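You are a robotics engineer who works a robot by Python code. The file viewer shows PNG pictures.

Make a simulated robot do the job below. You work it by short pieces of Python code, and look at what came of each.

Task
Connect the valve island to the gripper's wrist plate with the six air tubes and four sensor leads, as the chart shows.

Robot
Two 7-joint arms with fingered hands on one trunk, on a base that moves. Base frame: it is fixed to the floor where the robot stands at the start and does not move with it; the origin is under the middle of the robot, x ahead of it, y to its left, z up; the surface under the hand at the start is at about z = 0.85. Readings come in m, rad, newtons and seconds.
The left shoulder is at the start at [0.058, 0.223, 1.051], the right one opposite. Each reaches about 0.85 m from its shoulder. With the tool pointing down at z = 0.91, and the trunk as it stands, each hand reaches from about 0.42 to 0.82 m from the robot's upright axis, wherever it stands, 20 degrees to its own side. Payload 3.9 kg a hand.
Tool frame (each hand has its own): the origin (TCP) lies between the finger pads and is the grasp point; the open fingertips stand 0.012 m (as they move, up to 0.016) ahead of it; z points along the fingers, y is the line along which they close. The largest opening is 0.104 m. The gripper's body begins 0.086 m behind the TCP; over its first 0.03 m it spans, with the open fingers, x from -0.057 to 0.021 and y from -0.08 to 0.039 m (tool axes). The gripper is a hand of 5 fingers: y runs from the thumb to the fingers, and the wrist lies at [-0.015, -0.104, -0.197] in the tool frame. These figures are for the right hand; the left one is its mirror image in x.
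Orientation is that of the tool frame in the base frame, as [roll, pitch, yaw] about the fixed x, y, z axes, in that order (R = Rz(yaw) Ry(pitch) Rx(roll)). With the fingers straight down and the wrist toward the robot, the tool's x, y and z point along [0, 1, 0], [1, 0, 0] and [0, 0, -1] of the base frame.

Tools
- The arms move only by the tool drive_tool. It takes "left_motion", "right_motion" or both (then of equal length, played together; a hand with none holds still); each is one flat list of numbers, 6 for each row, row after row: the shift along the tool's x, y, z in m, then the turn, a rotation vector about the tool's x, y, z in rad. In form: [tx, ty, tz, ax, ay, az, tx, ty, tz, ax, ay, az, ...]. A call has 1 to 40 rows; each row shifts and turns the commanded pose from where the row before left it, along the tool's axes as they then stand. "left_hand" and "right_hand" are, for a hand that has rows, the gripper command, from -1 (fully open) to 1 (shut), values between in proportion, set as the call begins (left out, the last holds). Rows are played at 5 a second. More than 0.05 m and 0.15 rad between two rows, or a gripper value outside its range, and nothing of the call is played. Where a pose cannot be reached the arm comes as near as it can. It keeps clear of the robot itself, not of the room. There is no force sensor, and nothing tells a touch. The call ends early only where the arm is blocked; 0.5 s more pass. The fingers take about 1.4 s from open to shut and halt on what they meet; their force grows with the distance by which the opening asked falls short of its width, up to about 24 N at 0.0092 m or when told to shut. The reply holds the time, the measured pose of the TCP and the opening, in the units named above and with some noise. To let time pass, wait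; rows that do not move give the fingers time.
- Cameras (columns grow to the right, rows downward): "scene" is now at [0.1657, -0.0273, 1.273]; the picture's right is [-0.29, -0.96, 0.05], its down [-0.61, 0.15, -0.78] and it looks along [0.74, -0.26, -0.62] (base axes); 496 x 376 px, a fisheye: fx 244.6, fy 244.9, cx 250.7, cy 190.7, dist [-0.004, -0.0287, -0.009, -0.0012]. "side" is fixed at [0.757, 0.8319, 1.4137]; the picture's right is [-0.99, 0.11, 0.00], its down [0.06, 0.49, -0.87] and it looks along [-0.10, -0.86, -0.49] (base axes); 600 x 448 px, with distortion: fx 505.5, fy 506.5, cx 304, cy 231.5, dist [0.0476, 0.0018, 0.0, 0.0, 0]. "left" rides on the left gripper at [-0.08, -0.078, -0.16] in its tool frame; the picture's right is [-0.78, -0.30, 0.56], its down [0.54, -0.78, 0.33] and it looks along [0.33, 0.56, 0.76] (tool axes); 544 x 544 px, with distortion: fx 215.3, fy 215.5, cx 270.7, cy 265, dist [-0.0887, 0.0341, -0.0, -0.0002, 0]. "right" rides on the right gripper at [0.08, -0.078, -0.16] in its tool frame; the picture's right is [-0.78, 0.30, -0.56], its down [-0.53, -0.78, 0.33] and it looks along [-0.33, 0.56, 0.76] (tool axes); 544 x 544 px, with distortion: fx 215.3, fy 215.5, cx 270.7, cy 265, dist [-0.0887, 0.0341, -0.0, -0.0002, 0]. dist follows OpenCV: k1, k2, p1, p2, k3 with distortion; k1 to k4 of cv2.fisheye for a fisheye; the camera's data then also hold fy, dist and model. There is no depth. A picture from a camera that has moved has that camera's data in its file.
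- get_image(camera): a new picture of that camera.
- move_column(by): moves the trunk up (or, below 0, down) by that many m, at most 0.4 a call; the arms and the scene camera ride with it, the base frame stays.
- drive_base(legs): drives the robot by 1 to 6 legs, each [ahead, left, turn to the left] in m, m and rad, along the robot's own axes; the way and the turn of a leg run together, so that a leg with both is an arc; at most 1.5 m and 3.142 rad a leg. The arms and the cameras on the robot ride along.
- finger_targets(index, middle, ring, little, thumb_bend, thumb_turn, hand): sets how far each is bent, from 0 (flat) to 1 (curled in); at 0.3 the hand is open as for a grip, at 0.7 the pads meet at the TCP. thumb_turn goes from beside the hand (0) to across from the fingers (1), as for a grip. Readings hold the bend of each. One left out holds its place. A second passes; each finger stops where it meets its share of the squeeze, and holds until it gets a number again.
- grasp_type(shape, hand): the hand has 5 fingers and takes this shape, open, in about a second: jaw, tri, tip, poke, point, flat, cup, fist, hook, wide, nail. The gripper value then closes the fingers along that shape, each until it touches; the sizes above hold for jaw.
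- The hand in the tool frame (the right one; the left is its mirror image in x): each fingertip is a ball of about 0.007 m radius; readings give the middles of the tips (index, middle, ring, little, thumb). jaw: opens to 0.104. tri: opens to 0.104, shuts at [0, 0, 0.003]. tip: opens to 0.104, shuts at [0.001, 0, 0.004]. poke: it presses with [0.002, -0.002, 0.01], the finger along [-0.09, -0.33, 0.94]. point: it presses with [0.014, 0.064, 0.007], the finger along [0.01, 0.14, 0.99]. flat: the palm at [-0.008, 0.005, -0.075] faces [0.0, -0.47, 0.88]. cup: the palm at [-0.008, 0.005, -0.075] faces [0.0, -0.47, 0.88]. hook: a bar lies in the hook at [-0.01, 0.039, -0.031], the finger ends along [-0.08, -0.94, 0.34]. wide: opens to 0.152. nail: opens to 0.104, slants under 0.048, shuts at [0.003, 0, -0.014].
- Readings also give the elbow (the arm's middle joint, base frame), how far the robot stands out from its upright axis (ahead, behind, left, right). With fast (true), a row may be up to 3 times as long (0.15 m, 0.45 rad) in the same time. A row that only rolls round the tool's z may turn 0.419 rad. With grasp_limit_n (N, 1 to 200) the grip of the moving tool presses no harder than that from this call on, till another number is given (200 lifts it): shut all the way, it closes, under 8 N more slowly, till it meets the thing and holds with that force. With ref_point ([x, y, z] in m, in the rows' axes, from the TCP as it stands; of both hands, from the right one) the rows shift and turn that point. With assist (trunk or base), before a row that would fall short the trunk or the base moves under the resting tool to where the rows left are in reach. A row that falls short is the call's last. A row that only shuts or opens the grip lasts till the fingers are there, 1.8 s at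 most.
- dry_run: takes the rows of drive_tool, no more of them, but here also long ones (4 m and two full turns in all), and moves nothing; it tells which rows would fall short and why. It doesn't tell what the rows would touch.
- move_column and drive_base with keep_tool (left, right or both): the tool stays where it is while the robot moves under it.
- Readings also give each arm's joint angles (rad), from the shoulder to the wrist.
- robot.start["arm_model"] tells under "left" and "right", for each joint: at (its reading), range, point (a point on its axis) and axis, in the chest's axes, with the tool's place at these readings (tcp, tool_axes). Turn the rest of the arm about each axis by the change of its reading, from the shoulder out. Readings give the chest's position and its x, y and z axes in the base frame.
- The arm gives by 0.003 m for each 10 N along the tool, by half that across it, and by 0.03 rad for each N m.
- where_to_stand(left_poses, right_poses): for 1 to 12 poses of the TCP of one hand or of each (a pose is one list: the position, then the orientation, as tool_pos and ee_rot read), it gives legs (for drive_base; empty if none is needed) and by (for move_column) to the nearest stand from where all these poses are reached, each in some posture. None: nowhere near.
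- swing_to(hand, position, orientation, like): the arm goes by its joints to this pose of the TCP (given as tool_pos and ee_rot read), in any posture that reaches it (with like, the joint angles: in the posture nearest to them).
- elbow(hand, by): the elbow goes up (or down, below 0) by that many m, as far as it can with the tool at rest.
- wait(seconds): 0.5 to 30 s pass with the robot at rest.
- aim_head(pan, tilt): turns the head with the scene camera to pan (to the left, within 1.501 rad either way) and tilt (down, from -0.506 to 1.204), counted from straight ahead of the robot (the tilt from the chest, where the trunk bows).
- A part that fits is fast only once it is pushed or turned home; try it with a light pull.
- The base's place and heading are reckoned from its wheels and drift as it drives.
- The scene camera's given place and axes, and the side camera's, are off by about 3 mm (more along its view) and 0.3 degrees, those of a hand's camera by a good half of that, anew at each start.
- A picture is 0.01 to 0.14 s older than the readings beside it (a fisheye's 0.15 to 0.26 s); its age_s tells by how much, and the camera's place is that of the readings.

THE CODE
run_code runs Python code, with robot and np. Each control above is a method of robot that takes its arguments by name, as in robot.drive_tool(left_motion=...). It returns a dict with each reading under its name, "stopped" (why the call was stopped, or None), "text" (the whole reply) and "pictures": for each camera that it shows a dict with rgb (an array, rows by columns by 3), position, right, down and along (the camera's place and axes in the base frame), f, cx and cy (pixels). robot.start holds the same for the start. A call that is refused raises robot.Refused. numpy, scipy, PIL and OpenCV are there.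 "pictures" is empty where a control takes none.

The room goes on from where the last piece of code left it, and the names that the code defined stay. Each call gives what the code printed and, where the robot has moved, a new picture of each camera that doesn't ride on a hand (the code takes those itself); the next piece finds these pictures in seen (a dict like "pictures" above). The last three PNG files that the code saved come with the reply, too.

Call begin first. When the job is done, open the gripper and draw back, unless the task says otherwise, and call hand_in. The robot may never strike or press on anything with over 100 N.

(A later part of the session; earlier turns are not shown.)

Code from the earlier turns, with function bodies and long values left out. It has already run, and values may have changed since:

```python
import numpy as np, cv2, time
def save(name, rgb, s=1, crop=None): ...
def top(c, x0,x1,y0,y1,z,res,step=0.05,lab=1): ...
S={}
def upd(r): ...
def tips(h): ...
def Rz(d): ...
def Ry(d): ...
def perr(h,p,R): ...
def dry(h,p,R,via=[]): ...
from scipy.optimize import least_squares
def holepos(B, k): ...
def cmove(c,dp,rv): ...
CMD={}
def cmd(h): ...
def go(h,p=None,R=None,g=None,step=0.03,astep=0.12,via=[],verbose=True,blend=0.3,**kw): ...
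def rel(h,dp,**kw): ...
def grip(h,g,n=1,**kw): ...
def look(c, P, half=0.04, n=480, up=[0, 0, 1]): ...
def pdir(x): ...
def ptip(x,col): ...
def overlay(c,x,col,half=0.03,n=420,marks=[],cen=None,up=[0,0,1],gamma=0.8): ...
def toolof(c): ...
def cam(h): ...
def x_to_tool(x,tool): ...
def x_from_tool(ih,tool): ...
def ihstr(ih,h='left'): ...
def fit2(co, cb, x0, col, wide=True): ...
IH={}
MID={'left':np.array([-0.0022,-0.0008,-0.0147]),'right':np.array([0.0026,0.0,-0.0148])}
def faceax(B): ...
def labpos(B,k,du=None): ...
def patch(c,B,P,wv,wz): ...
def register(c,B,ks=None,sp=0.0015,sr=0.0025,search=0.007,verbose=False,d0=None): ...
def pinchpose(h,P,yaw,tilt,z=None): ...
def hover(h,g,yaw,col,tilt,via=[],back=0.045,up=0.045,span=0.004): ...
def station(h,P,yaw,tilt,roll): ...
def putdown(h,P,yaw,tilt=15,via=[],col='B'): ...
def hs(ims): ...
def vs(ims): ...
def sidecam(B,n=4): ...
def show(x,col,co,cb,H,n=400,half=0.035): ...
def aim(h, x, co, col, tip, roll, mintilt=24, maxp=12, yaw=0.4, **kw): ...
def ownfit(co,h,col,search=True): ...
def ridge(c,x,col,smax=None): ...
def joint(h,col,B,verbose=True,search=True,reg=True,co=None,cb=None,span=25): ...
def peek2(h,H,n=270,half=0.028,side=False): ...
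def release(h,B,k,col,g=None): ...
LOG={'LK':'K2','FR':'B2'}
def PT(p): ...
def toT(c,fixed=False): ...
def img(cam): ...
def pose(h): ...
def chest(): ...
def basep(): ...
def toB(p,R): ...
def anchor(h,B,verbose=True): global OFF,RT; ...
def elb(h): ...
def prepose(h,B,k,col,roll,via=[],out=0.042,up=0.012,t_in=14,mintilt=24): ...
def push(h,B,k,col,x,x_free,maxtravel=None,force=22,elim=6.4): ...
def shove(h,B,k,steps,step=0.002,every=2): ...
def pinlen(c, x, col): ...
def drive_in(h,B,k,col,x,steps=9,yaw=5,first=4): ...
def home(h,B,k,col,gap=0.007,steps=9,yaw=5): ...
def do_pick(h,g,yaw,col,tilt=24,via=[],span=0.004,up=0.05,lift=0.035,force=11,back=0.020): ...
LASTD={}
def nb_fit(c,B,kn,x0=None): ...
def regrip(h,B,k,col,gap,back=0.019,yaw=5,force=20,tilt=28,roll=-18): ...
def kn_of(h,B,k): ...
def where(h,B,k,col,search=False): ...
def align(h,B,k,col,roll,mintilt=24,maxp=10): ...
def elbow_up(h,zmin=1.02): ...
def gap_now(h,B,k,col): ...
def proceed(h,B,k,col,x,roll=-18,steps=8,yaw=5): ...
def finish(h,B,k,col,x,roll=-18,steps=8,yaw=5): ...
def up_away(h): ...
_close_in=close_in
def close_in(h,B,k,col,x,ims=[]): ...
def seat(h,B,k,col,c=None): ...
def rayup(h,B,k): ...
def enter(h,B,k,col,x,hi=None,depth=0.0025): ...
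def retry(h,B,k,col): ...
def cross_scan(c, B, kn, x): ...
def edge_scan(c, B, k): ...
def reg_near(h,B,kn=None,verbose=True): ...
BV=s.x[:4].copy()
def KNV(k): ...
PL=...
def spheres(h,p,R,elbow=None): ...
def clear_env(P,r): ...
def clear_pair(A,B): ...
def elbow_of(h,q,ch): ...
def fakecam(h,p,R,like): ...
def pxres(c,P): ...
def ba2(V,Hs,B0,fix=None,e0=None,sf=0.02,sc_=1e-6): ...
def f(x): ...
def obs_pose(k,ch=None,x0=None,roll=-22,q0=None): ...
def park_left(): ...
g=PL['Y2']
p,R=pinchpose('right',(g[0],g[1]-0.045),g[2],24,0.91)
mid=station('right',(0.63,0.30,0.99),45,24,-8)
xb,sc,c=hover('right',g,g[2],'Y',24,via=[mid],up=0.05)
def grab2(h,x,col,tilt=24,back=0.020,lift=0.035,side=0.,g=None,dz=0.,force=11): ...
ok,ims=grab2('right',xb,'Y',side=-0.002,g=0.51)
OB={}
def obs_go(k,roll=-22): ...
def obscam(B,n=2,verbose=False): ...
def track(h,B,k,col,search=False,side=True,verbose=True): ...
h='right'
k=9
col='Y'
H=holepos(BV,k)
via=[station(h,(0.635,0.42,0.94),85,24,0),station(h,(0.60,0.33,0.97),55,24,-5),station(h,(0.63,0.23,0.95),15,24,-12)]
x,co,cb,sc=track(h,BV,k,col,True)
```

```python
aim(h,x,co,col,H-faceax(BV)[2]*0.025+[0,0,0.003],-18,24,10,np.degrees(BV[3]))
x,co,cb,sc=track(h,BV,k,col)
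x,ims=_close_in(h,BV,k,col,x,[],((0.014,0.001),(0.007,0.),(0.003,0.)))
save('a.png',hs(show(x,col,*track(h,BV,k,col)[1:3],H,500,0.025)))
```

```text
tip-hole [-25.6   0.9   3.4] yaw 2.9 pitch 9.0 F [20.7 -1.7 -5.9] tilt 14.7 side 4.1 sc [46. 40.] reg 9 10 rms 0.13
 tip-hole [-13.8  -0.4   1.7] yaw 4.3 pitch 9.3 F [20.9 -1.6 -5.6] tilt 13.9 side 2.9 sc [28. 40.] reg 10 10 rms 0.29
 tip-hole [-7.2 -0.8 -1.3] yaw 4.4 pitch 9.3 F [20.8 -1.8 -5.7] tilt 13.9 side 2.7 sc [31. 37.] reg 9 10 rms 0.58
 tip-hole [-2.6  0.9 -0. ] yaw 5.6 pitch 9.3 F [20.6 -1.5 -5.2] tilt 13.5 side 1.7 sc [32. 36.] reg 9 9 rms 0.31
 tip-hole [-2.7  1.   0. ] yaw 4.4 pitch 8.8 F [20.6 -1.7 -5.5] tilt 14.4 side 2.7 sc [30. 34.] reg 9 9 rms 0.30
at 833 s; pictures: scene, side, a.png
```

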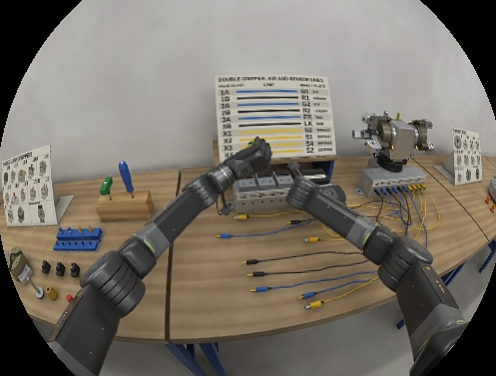

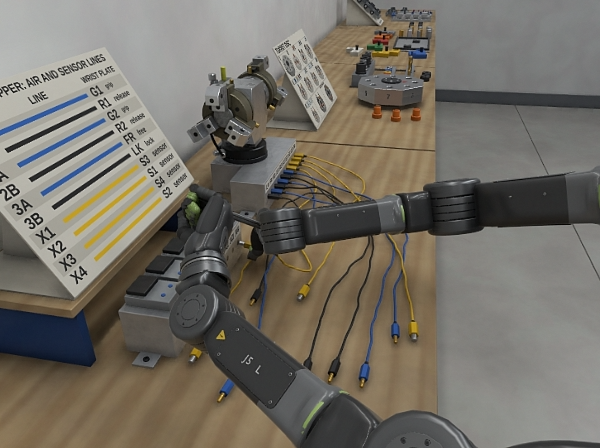

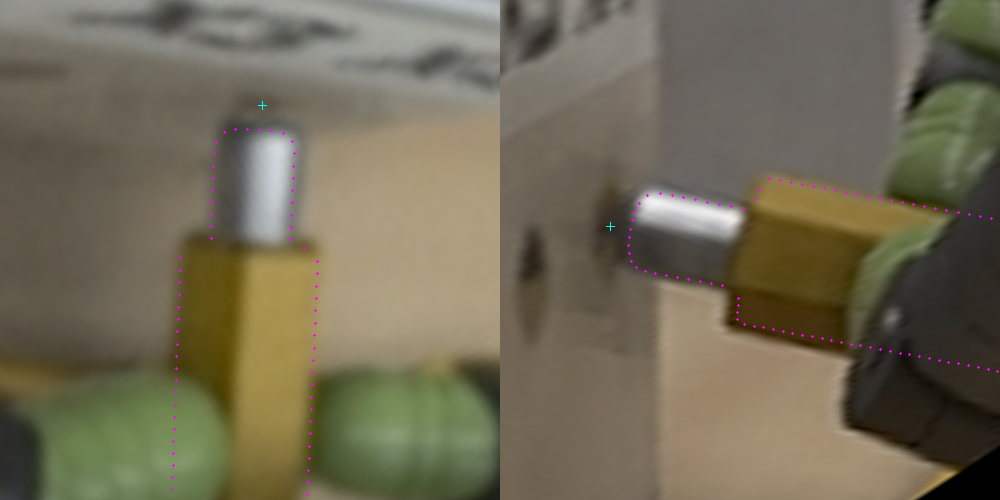

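```python
open('lib30.py','w').write('''
def obscam(B,n=2,verbose=False,k=None):
    cs=[cam('left') for i in range(n)]; c=dict(cs[-1]); c['rgb']=np.clip(np.mean([q['rgb'].astype(np.float32) for q in cs],0)+0.5,0,255).astype(np.uint8)
    ref=OB.get('ref'); k=OB.get('k',9)
    if ref is not None and np.linalg.norm(ref['raw']['position']-c['position'])<0.006:
        # same stand: keep the reference pose and only follow the picture's shift on the label strip
        c2=dict(c)
        for key in ('position','right','down','along'): c2[key]=ref[key]
        ev,ez,nn=faceax(B); P=labpos(B,min(k,8.2)-0.5)+[0,0,0.002]; a=patch(ref,B,P,0.05,0.012)
        def f(d):
            b=patch(cmove(c2,nn*d[0]*0.001+np.array([0,0,d[1]*0.001]),np.zeros(3)),B,P,0.05,0.012); return ((b-b.mean())/b.std()-(a-a.mean())/a.std())[::3,::3].ravel()
        s=least_squares(f,np.zeros(2),diff_step=None,jac=lambda d: np.stack([(f(d+e)-f(d-e))/0.4 for e in np.eye(2)*0.2],1),max_nfev=12)
        c2=cmove(c2,nn*s.x[0]*0.001+np.array([0,0,s.x[1]*0.001]),np.zeros(3)); c2['n']=ref['n']; c2['rms']=float(np.sqrt(np.mean(s.fun**2))); c2['sh']=s.x
        if verbose: print('obs shift',np.round(s.x,2),'rms %.2f'%c2['rms'])
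        return c2
    c=register(c,B,ks=OB.get('ks'),verbose=True,d0=np.zeros(6),sp=0.0012,sr=0.002)
    if c['n']>=5 and c['rms']<0.2: OB['ref']=c
    return c
def obs_go(k,roll=-22):
    po,Ro,xo=obs_pose(k,x0=OB.get('x'),roll=roll); OB['x']=xo; OB['k']=k; OB.pop('ref',None); OB.pop('ks',None)
    go('left',po,Ro,via=[(po+[-0.03,0.06,0.04],Ro)],verbose=False); print('left',pose('left')[0],elb('left'),S['left_joint angles'])
def enter(h,B,k,col,x,depth=0.003):
    H=holepos(B,k); n=faceax(B)[2]
    for it in range(3):
        e=H-ptip(x,col); lat=e-n*(e@n)
        if np.linalg.norm(lat)<0.0006: break
        rel(h,lat-n*0.003,step=0.004,verbose=False); rel(h,n*(e@n),step=0.004,verbose=False); x,co,cb,sc=track(h,B,k,col)
    e=H-ptip(x,col); lat=e-n*(e@n)
    rel(h,lat*0.6+n*(e@n+depth),step=0.0015,verbose=False)
    x2,co,cb,sc=track(h,B,k,col)
    print('entered, err',np.round(perr(h,*CMD[h])[0],1))
    return x2,show(x2,col,co,cb,H,300,0.025)
''')
exec(open('lib30.py').read())
OB['k']=9; OB['ks']=[5,6,7]; OB.pop('ref',None)
cb=obscam(BV); cb=obscam(BV,verbose=True)
x,co,cb,sc=track(h,BV,k,col)
x2,ims=enter(h,BV,k,col,x)
save('a.png',hs(ims),1.6)
```

```text
reg left H 67 L 456789 d [-1.   1.1  1.  -0.7  1.5  0.4] rms 0.14
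obs shift [0. 0.] rms 0.03
 tip-hole [-2.5  0.8  0. ] yaw 4.8 pitch 9.1 F [20.7 -1.5 -5.2] tilt 13.9 side 2.4 sc [30. 35.] reg 9 8 rms 0.03
 tip-hole [-4.3 -0.2 -0.3] yaw 4.8 pitch 8.5 F [20.5 -2.  -5.7] tilt 14.5 side 2.1 sc [32. 35.] reg 9 8 rms 0.08
 tip-hole [ 1.1  0.5 -0.3] yaw 8.1 pitch 10.0 F [19.6 -2.2 -5.9] tilt 12.1 side -0.5 sc [27. 35.] reg 0 8 rms 0.22
entered, err [-1.1 -0.6 -0.1]
at 836 s; pictures: scene, side, a.png
```

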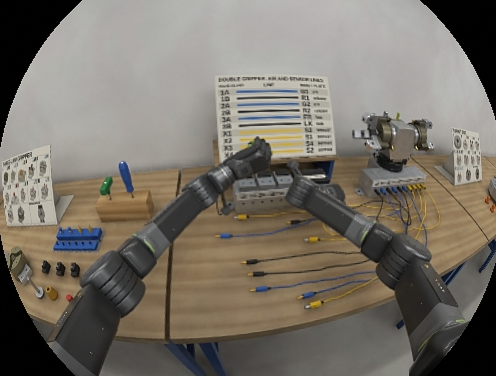

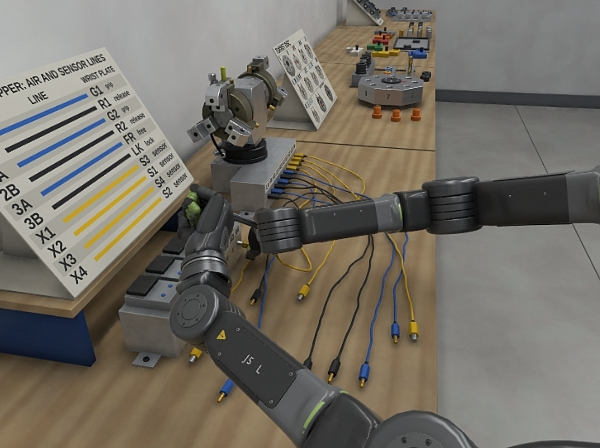

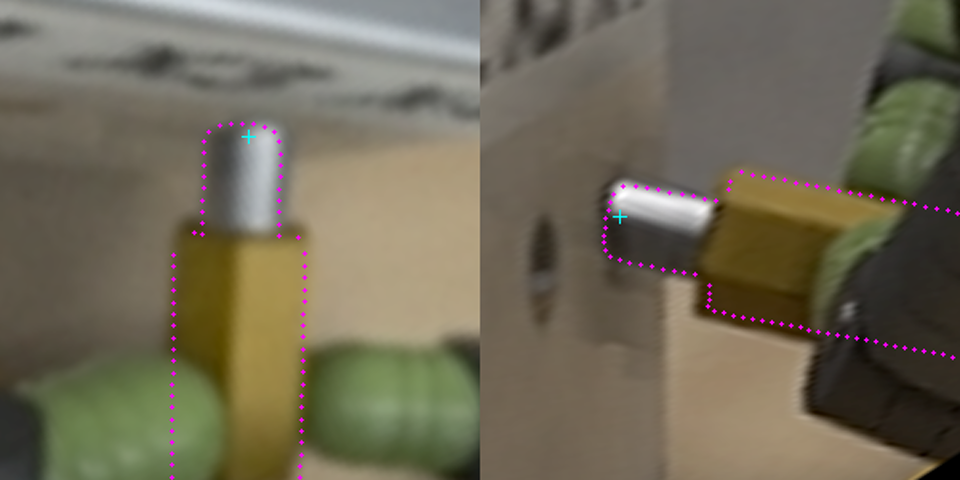

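```python
n=faceax(BV)[2]
def turn_about(h,P,Q,dp=np.zeros(3),**kw):
    p,R=cmd(h); return go(h,P+Q@(p-P)+dp,Q@R,blend=0,verbose=False,step=0.004,astep=0.04,**kw)
turn_about(h,H,Rz(-5)@Ry(4),n*0.0005)
x3,co,cb,sc=track(h,BV,k,col); i1=show(x3,col,co,cb,H,300,0.025)
rel(h,n*0.002+[0,0,0.001],verbose=False)
x3,co,cb,sc=track(h,BV,k,col); i2=show(x3,col,co,cb,H,300,0.025); print(np.round(perr(h,*CMD[h])[0],1))
save('a.png',vs([hs(i1),hs(i2)]),1.5)
```

```text
tip-hole [ 1.3  0.2 -0.6] yaw 1.0 pitch 4.1 F [18.5 -2.1 -5.9] tilt 14.6 side 1.0 sc [23. 22.] reg 0 8 rms 0.44
 tip-hole [ 3.3  0.3 -0.5] yaw 3.9 pitch 4.2 F [18.6 -2.1 -5.2] tilt 13.6 side -1.8 sc [23. 25.] reg 0 8 rms 0.49
[-3.2 -0.  -0.7]
at 838 s; pictures: scene, side, a.png
```

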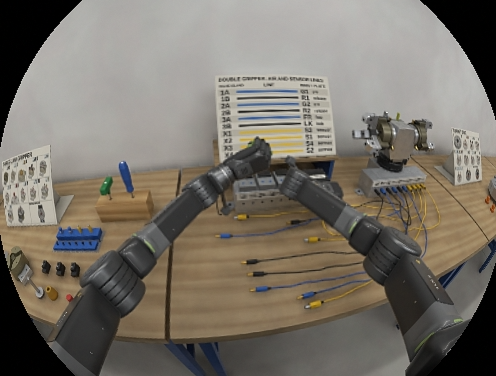

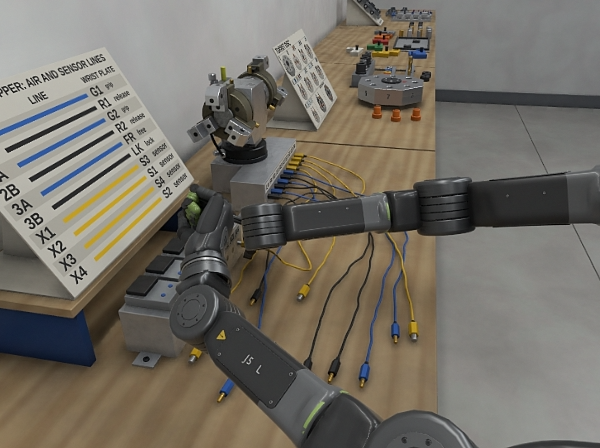

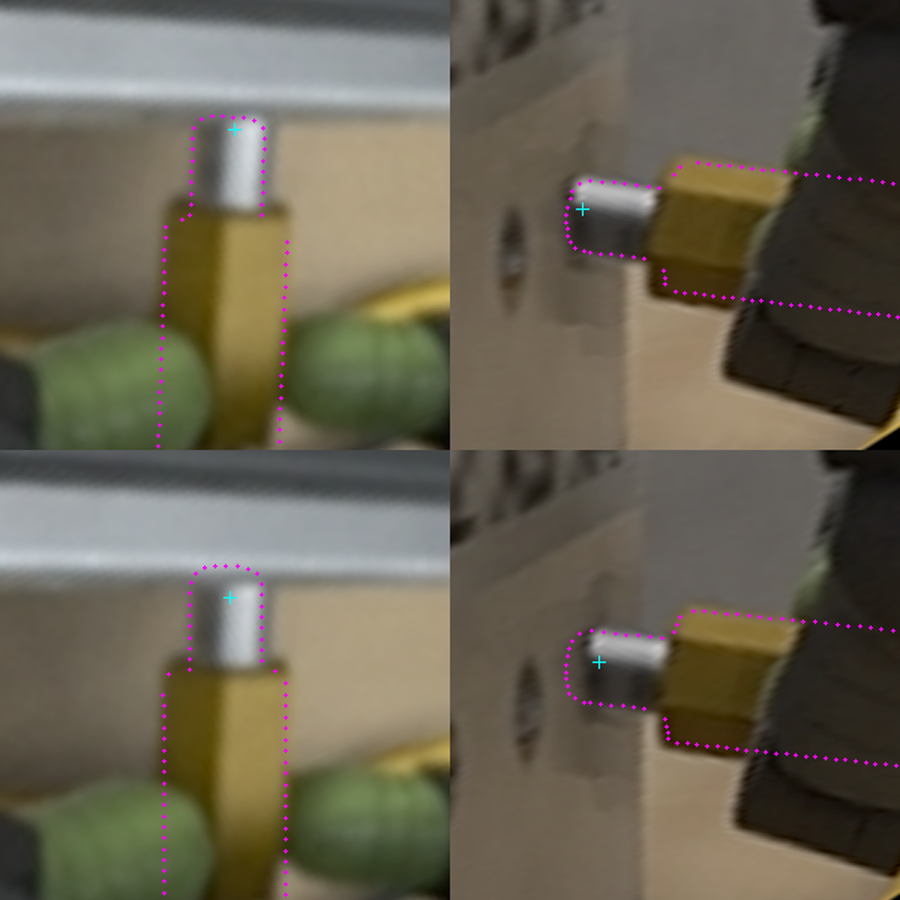

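```python
def shove(h,B,k,steps,step=0.002,every=2,lim=9):
    H=holepos(B,k); n=faceax(B)[2]; es=[]; ims=[]
    for i in range(steps):
        p,R=cmd(h); upd(robot.drive_tool(**{h+'_motion':[float(v) for v in np.r_[R.T@n*step,0,0,0]]})); CMD[h]=(p+n*step,R)
        e=-perr(h,*CMD[h])[0]@n; t=np.array(S[h+'_fingertips']); es.append((round(float(e),1),round((t[4,0]-t[0,0])*1000,1)))
        if (steps-1-i)%every==0 or e>lim: ims.append(both(h,B,k))
        if e>lim: break
    print('lag,thumb offset',[(float(a),float(b)) for a,b in es]); return ims
def obsraw():
    c=cam('left'); ref=OB.get('ref')
    if ref is not None and np.linalg.norm(ref['raw']['position']-c['position'])<0.006:
        for key in ('position','right','down','along'): c[key]=ref[key]
    return c
def both(h,B,k,n_=260):
    H=holepos(B,k); n=faceax(B)[2]
    return np.vstack([look(cam(h),H-n*0.016,0.03,n_,up=[1,0,0]),look(obsraw(),H-n*0.012,0.025,n_)])
rel(h,[0,0,0.001],verbose=False)
grip(h,1,n=2,grasp_limit_n=18)
ims=shove(h,BV,k,3,every=1)
save('a.png',hs(ims),1.5)
```

```text
grip 1 w 0.0075 index [ 0.0032  0.0107 -0.0144] thumb [ 0.002  -0.0134 -0.0155]
lag,thumb offset [(2.5, -1.2), (4.6, -1.2), (4.0, -2.6)]
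at 841 s; pictures: scene, side, a.png
```

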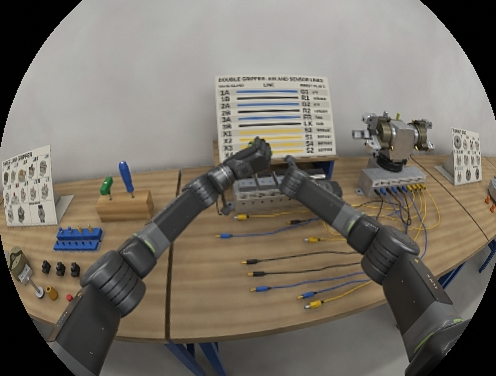

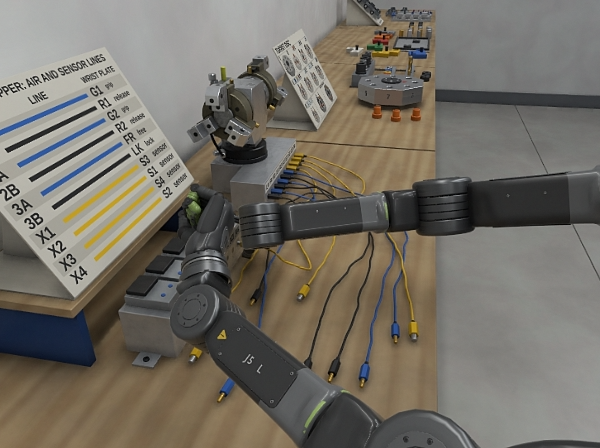

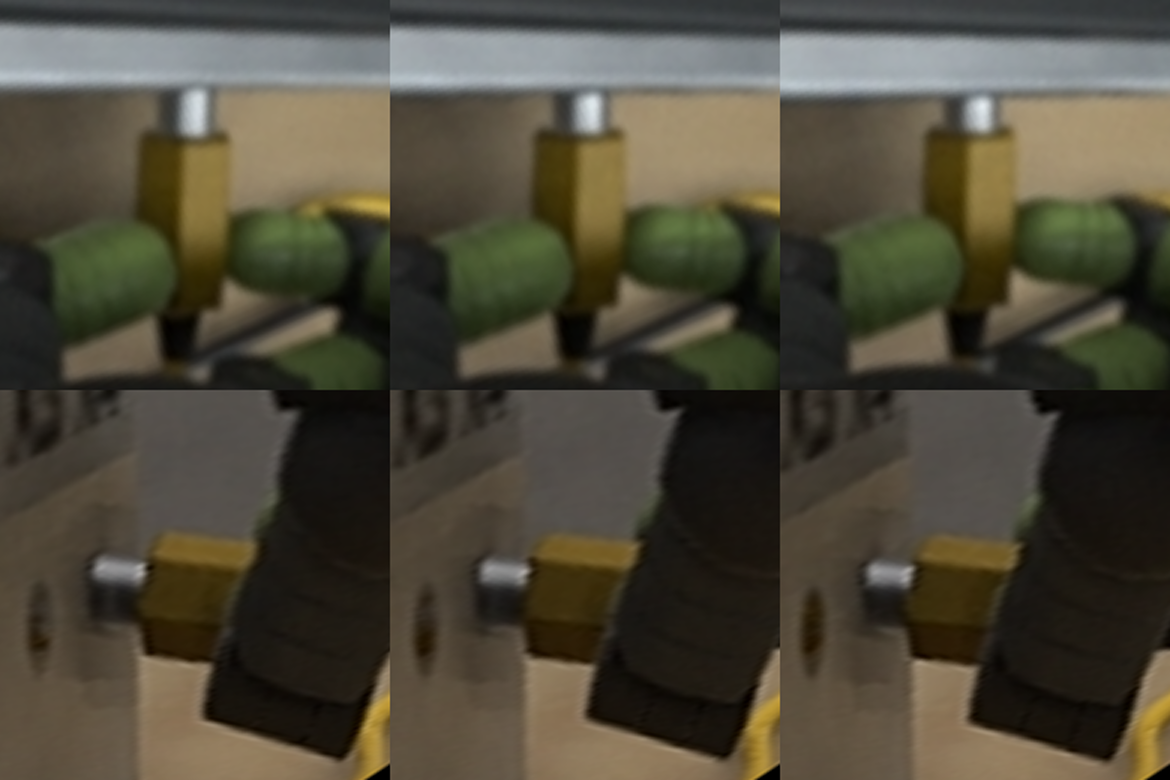

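```python
e=perr(h,*CMD[h])[0]@n; rel(h,n*min(0,e/1000+0.001),step=0.003,verbose=False)
a=regrip(h,BV,k,col,0.0065,roll=-18,yaw=5)
ims=shove(h,BV,k,8,every=2)
save('a.png',hs(a+ims),1.2)
```

```text
grip 0.52 w 0.0258 index [ 0.0022  0.0199 -0.0144] thumb [ 0.0017 -0.0207 -0.0147]
grip 1 w 0.0088 index [ 0.0037  0.0119 -0.0138] thumb [ 0.0035 -0.0139 -0.015 ]
lag,thumb offset [(2.5, -2.1), (2.4, -1.7), (4.6, -1.7), (4.4, -2.4), (3.7, -2.7), (5.7, -2.7), (5.2, -5.9), (6.2, -7.4)]
at 851 s; pictures: scene, side, a.png
```

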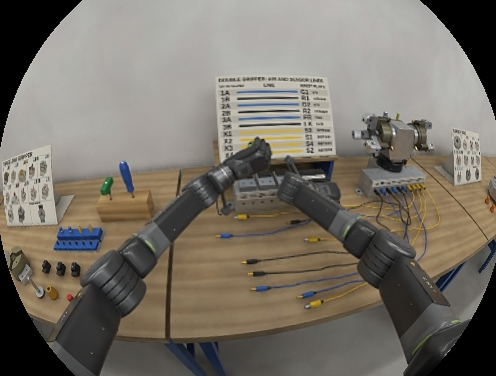

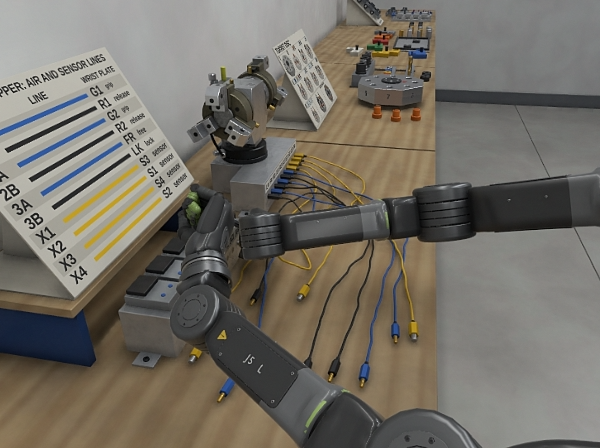

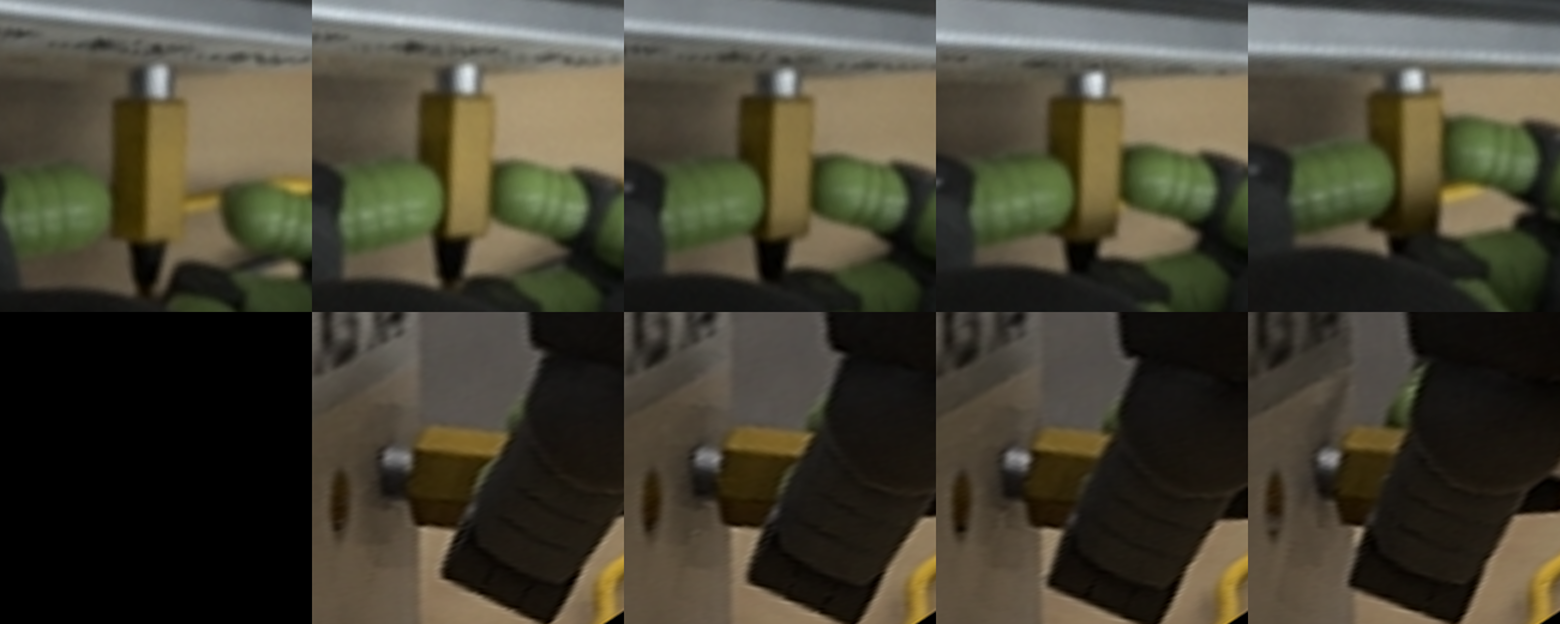

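```python
e=perr(h,*CMD[h])[0]@n; rel(h,n*min(0,e/1000+0.001),step=0.003,verbose=False)
grip(h,0.52); rel(h,-n*0.008,step=0.004,verbose=False)
co=reg_near(h,BV,None); tl=toolof(co); T=tl[0]+co['tips']@tl[1].T; print('tips-hole',np.round((T[[0,4]]-H)*1000,1),'mid',np.round(((T[0]+T[4])/2-H)*1000,1))
pc,Rc=cmd(h); print('cmd mid',np.round((pc+Rc@MID[h]-H)*1000,1))
save('a.png',both(h,BV,k,500))
```

```text
grip 0.52 w 0.0259 index [ 0.0024  0.0198 -0.0141] thumb [ 0.0019 -0.0195 -0.0152]
reg: nothing found
tips-hole [[-25.4 -20.3   9.7]
 [-23.3  17.3  -1.7]] mid [-24.4  -1.5   4. ]
cmd mid [-23.5  -0.5   3.3]
at 854 s; pictures: scene, side, a.png
```

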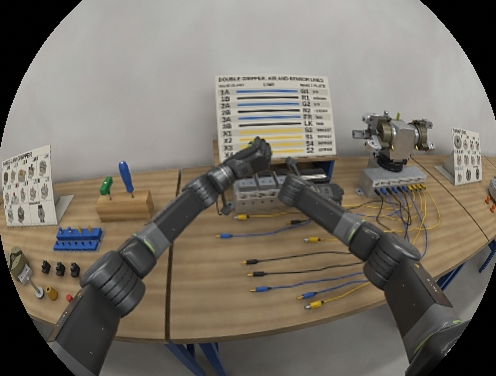

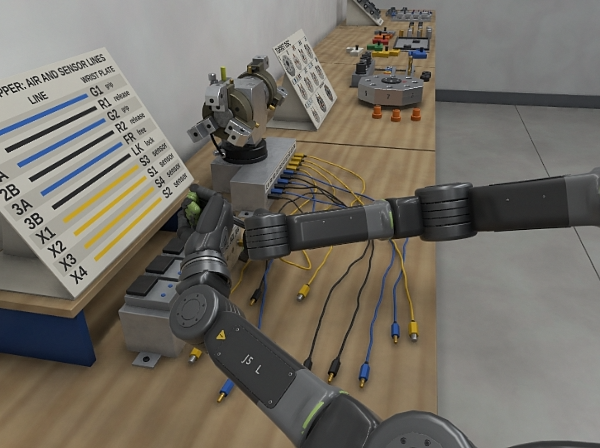

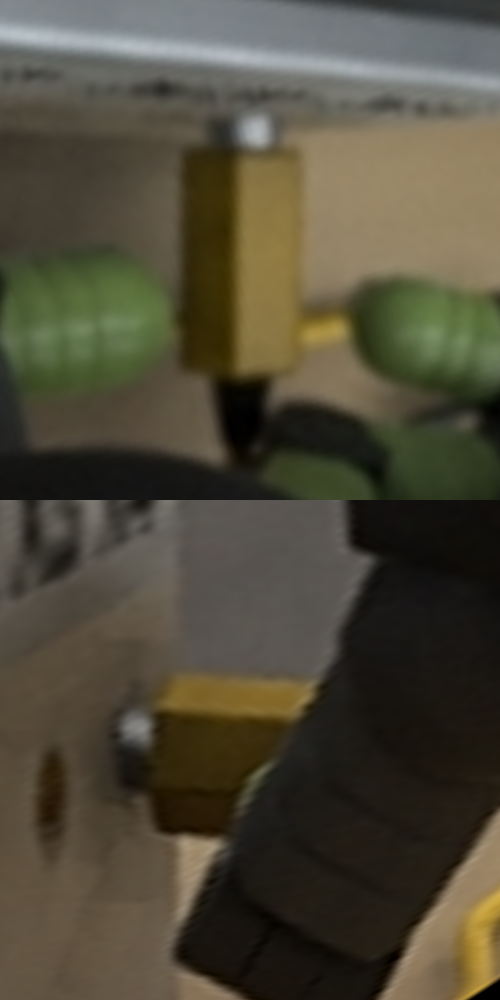

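```python
pc,Rc=cmd(h); y=Rc[:,1]-n*(Rc[:,1]@n); y/=np.linalg.norm(y); upv=np.cross(n,y); upv*=np.sign(upv[2])
rel(h,-y*0.0022-upv*0.0015-n*0.001,verbose=False)
a=[both(h,BV,k)]
grip(h,1,n=2,grasp_limit_n=22)
ims=shove(h,BV,k,6,every=2)
save('a.png',hs(a+ims),1.3)
```

```text
grip 1 w 0.0105 index [ 0.0041  0.0109 -0.0139] thumb [ 0.0038 -0.0142 -0.0152]
lag,thumb offset [(1.4, -0.4), (3.4, -0.4), (4.2, -1.6), (4.7, -1.5), (5.8, -3.2), (4.9, -4.5)]
at 860 s; pictures: scene, side, a.png
```

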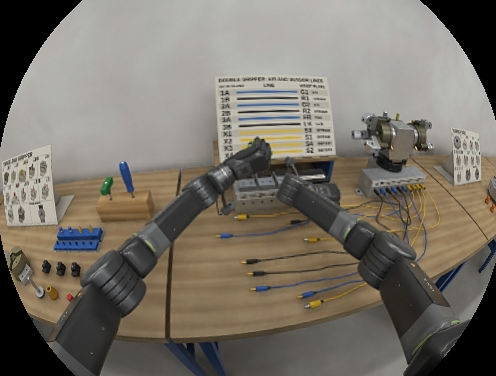

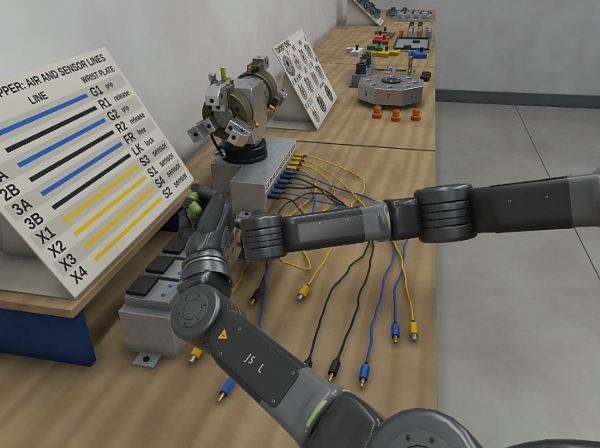

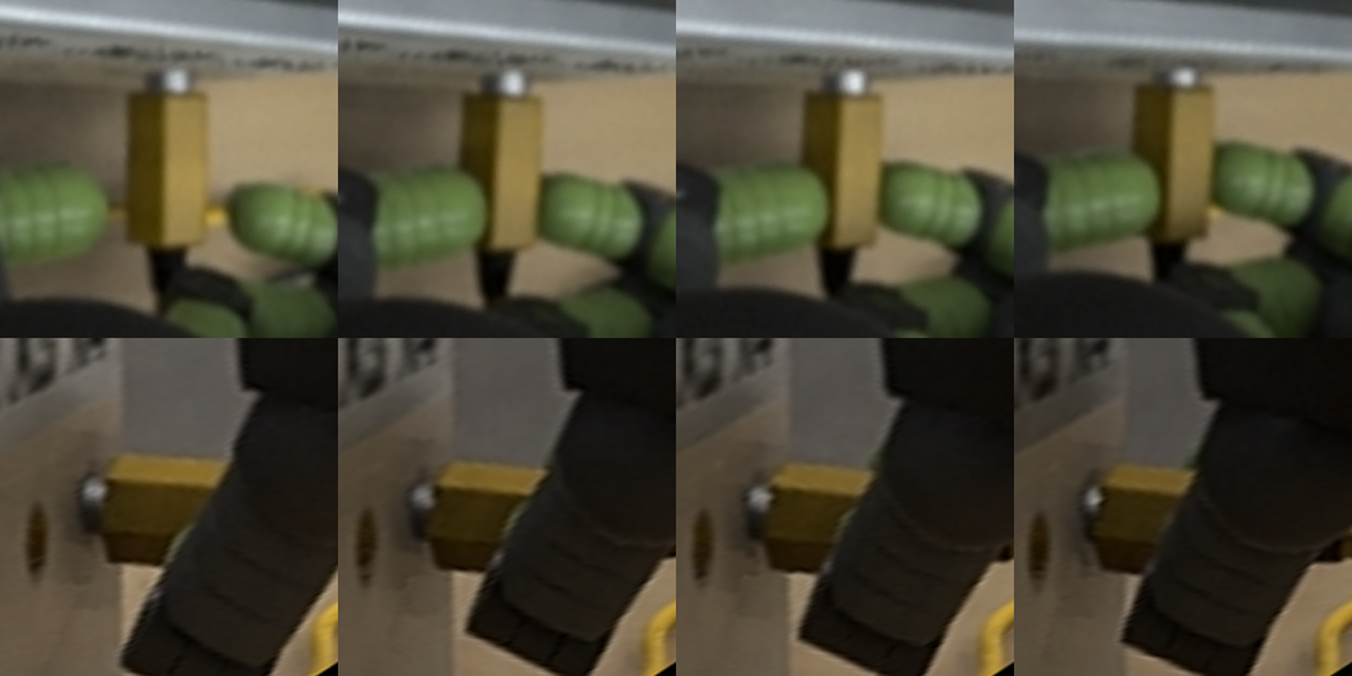

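```python
es=[]
for i in range(6):
    upd(robot.get_image(camera='right')); es.append(np.r_[perr(h,*CMD[h])])
print(np.round(np.mean(es,0),1),np.round(np.std(es,0),1))
b1=both(h,BV,k,500)
e=np.mean(es,0)[:3]@n; rel(h,n*min(0,e/1000+0.001),step=0.003,verbose=False)
b2=both(h,BV,k,500)
grip(h,0.52); b3=both(h,BV,k,500)
save('a.png',hs([b1,b2,b3]))
```

```text
[-4.9  0.1  0.2 -0.1  0.1 -0.3] [0. 0. 0. 0. 0. 0.]
grip 0.52 w 0.0258 index [ 0.0024  0.0202 -0.0145] thumb [ 0.0023 -0.0198 -0.0152]
at 862 s; pictures: scene, side, a.png
```

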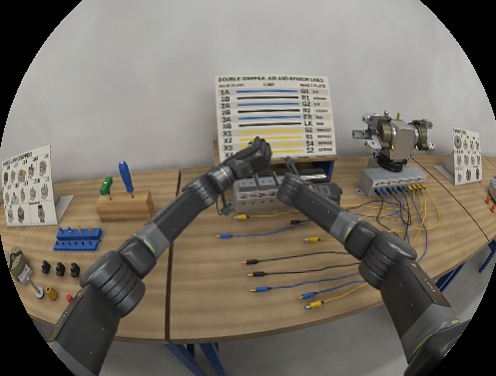

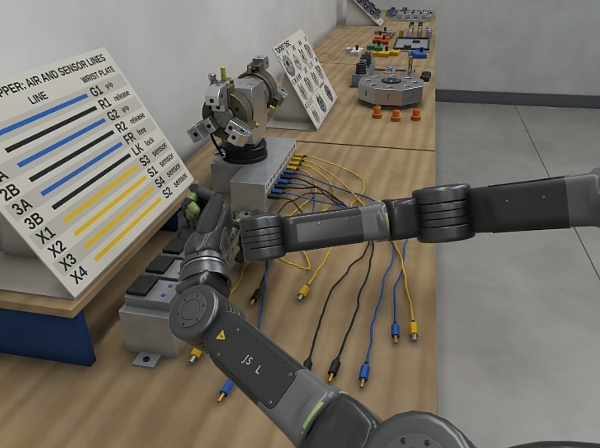

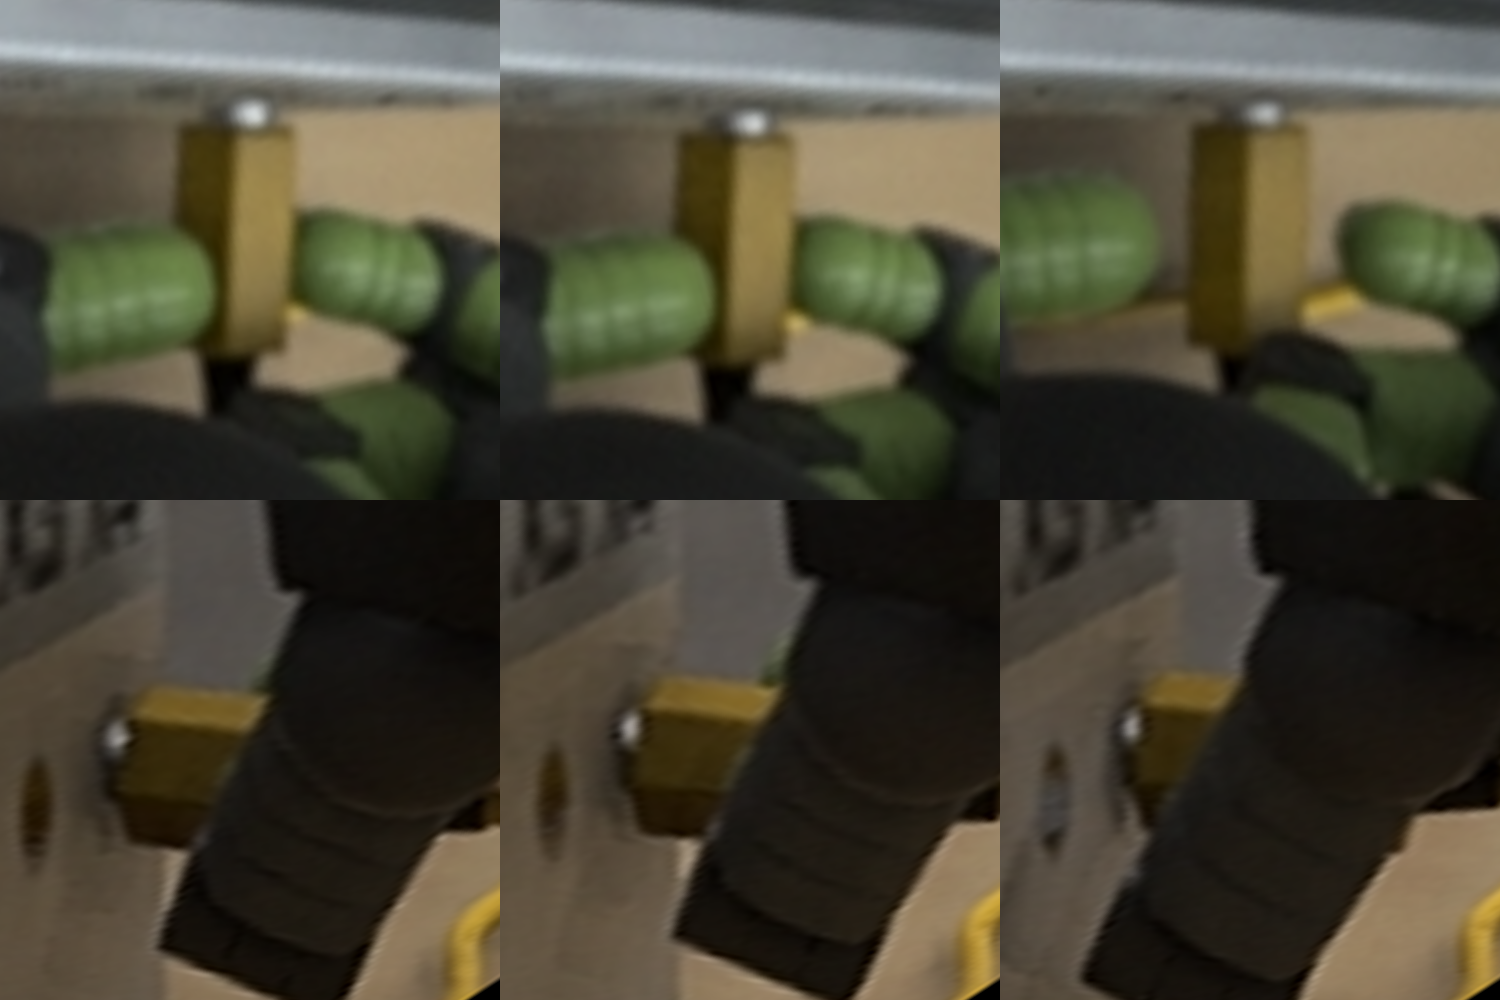

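```python
pc,Rc=cmd(h); m=pc+Rc@MID[h]; print(np.round((m-H)*1000,1))
rel(h,n*((H-n*0.0225-m)@n)+upv*0.001,step=0.004,verbose=False)
grip(h,1,n=2,grasp_limit_n=24)
ims=shove(h,BV,k,8,every=2)
save('a.png',hs(ims),1.3)
```

```text
[-16.4   1.1   1.2]
grip 1 w 0.0094 index [ 0.0028  0.0113 -0.0137] thumb [ 0.0034 -0.0126 -0.0156]
lag,thumb offset [(1.9, -1.9), (3.4, -0.8), (4.3, -0.8), (5.9, -2.3), (5.1, -2.0), (5.3, -3.0), (7.5, -5.4), (7.7, -5.4)]
at 869 s; pictures: scene, side, a.png
```

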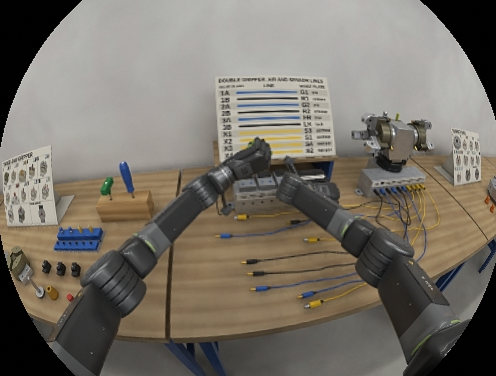

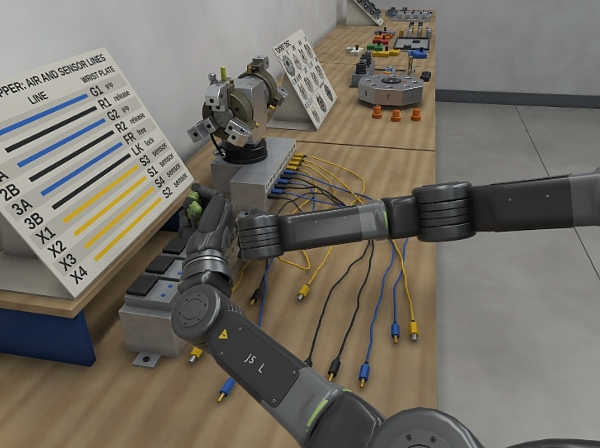

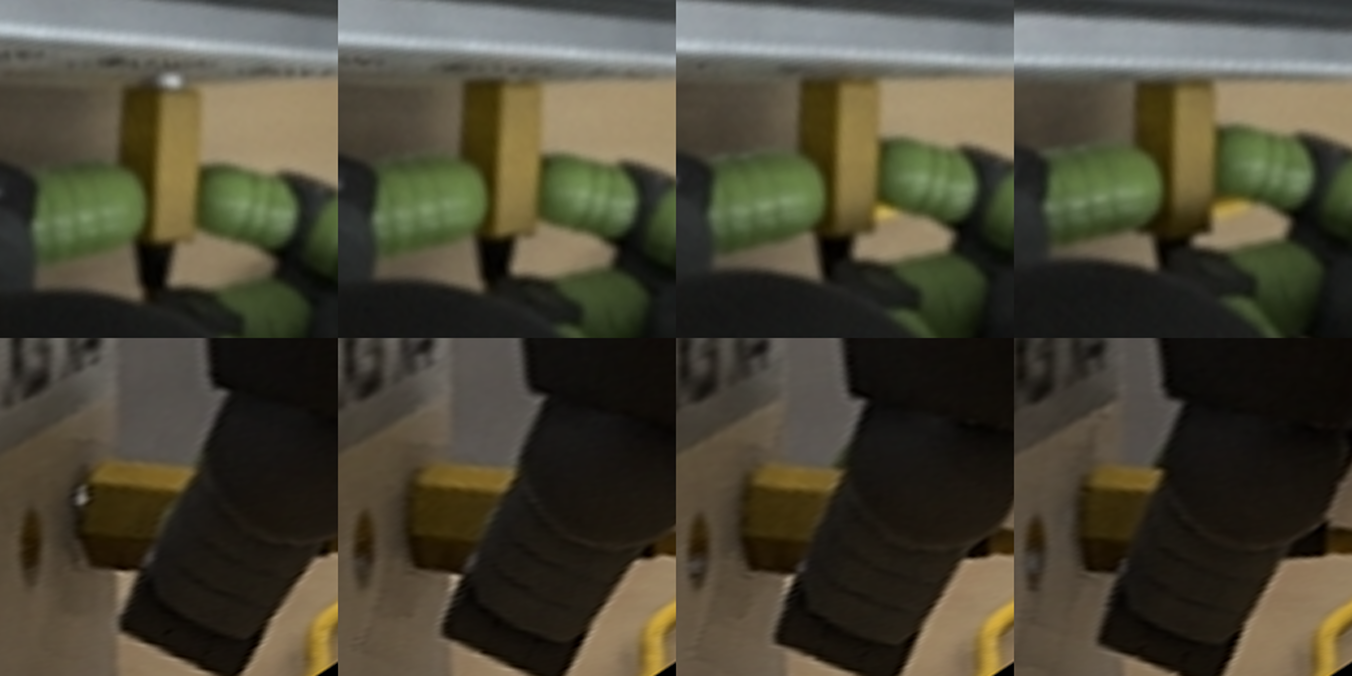

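```python
im=release(h,BV,k,col); LOG.append(('X4','Y2')) if isinstance(LOG,list) else LOG.update({'X4':'Y2'})
ob=look(obsraw(),H-n*0.015,0.035,420)
park_left()
p,R=station(h,(0.60,0.25,1.03),60,20,0); go(h,p,R,verbose=False)
c=register(cam(h),BV,verbose=True)
save('a.png',hs([im,ob])); save('b.png',top(c,0.40,0.80,-0.05,0.62,0.856,0.0006,0.05,1))
```

```text
grip 1 w 0.0094 index [ 0.0039  0.012  -0.013 ] thumb [ 0.0003 -0.0137 -0.0153]
grip 0.5 w 0.0261 index [ 0.0021  0.0197 -0.0141] thumb [ 0.0022 -0.0212 -0.0145]
seat 9 gap mm 0.5 score 4 reg 9
left parked [0.6282 0.7048 1.1889] [0.264 1.054 1.066]
reg right H 012345678 L 0123456789 d [ 1.3  1.   0.4 -0.4  0.4  1.5] rms 0.1
at 882 s; pictures: scene, side, a.png, b.png
```

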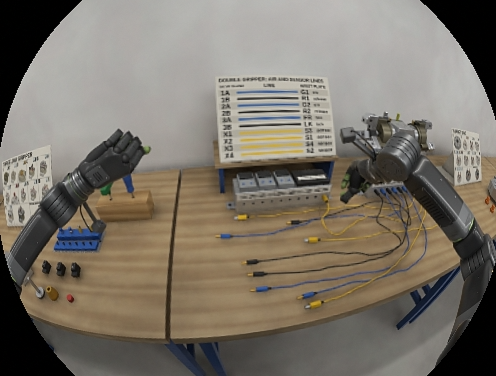

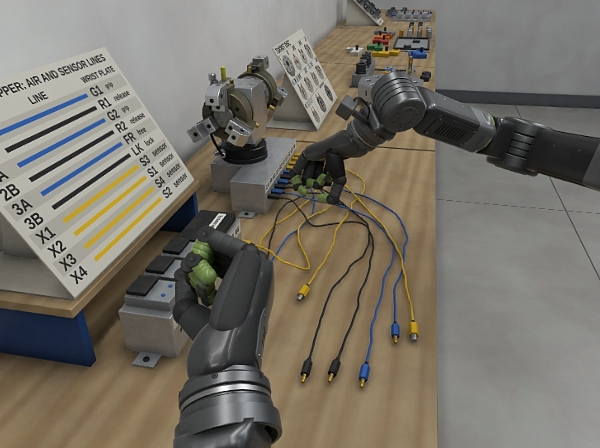

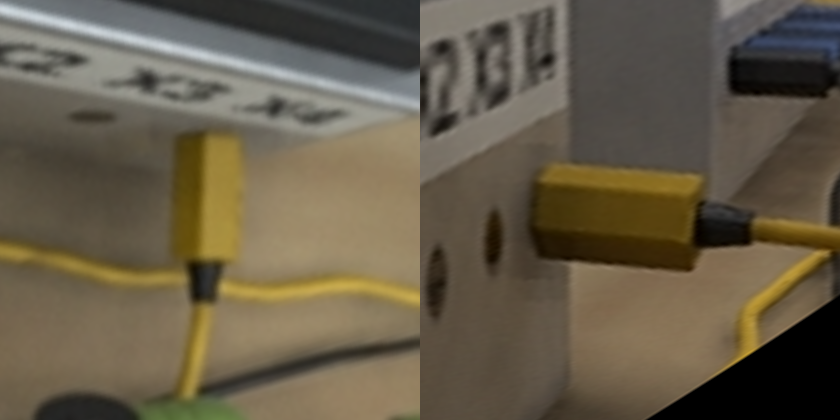

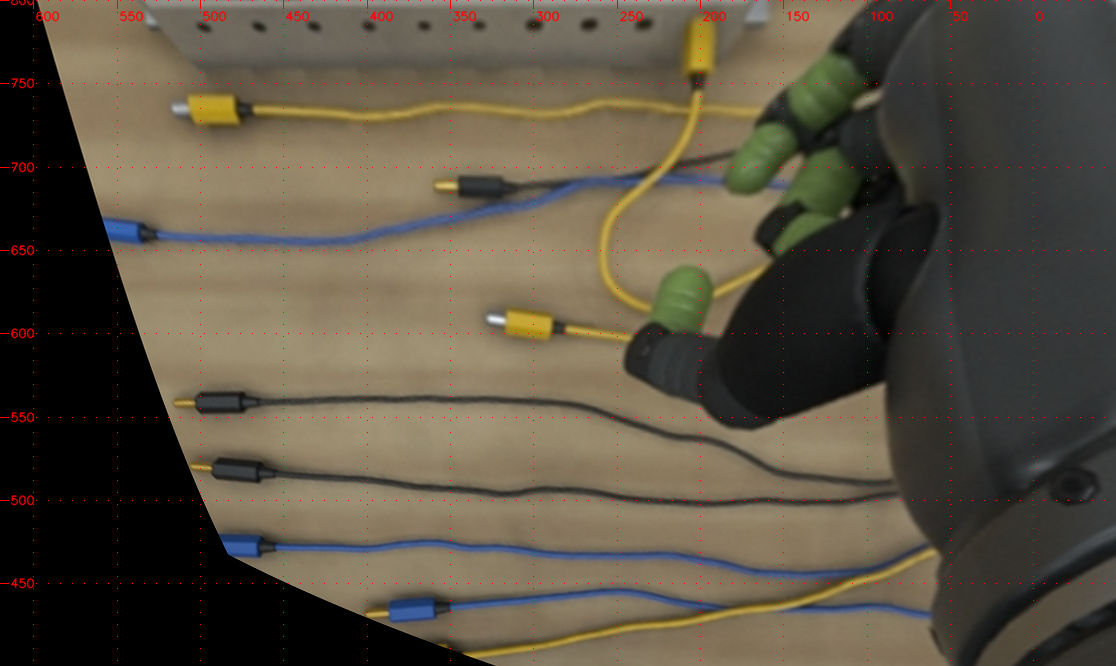

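```python
def pick2(name,col,via=[],side=0.,g=None,tilt=24,span=0.004,lift=0.035,up=0.05,back=0.020,dz=0.):
    gg=PL[name]; xb,sc,c=hover('right',gg,gg[2],col,tilt,via=via,up=up,span=span)
    i0=[overlay(c,xb,col,0.036,300,up=pdir(xb))]
    if sc<(40 if col!='Y' else 30): print('plug not found'); return False,i0
    ok,ims=grab2('right',xb,col,tilt,side=side,g=g,lift=lift,back=back,dz=dz); return ok,i0+ims
# left hand a little further out of the way
b=basep(); go('left',[b[0]+0.56,b[1]+0.26,1.20],cmd('left')[1],verbose=False)
ok,ims=pick2('B1','B')
save('a.png',hs(ims),1.3); print(S['right_joint angles'],elb(h))
```

```text
plug F [662.2 558.9 855. ] yaw 83.0 pitch -0.1 roll 3 score [91.]
down err [-0.9  0.2  0.7] tips z [857.4 858.7]
grip 1 w 0.0141 index [ 0.0041  0.012  -0.014 ] thumb [ 0.0026 -0.0147 -0.015 ]
held w 0.0083
grip 1 w 0.0068 index [ 0.0038  0.0085 -0.0132] thumb [ 0.0035 -0.0133 -0.0153]
[1.14, 0.401, -1.087, 1.52, 0.665, -1.155, 1.26] [0.352 0.229 0.996]
at 892 s; pictures: scene, side, a.png
```

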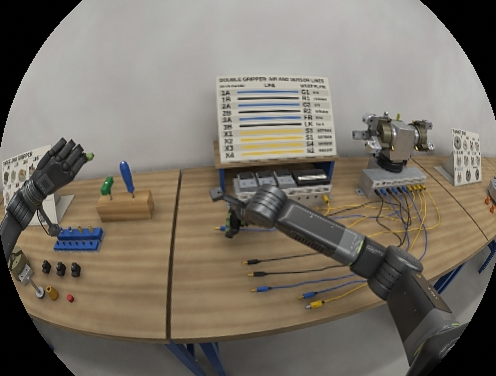

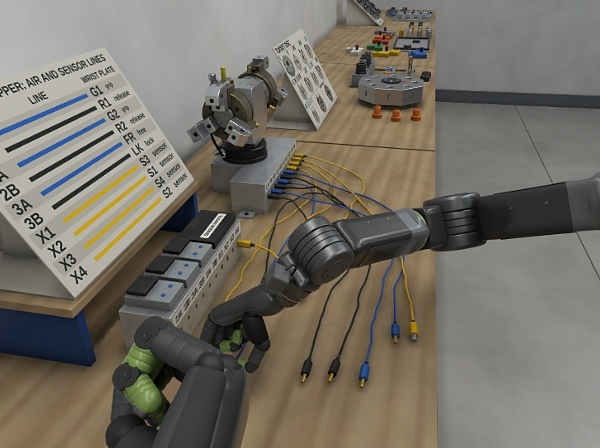

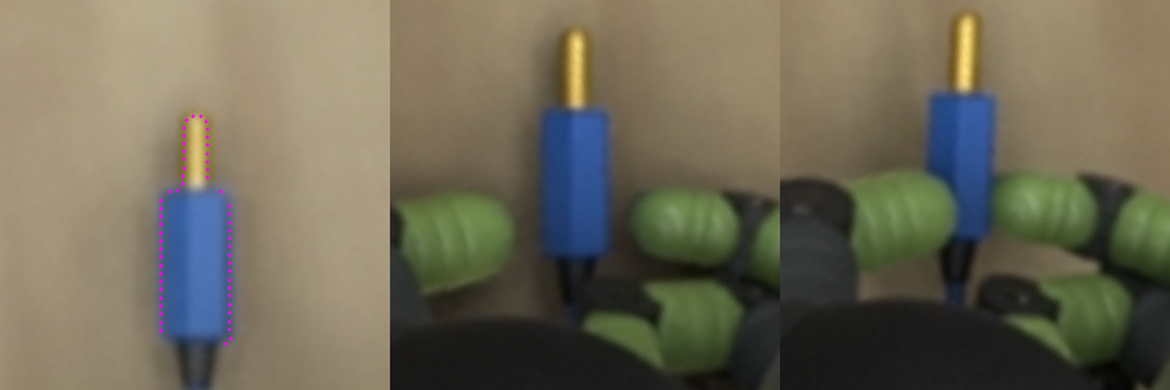

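```python
via=[station(h,(0.65,0.52,0.97),88,24,0),station(h,(0.58,0.51,0.97),100,24,0)]
putdown(h,(0.603,0.565),97,tilt=20,via=via,col='B'); PL['B1']=(0.600,0.585,97)
p,R=station(h,(0.62,0.33,1.0),85,20,0); go(h,p,R,via=[up_away(h)],verbose=False)
c=register(cam(h),BV,verbose=True)
save('b.png',top(c,0.50,0.80,0.15,0.66,0.856,0.0005,0.05,1))
```

```text
grip 0.5 w 0.0261 index [ 0.0032  0.0197 -0.0125] thumb [ 0.0016 -0.02   -0.0152]
reg right H 012345 L 012345 d [ 1.9  1.2 -0.7 -2.  -0.5  1.2] rms 0.04
at 903 s; pictures: scene, side, b.png
```

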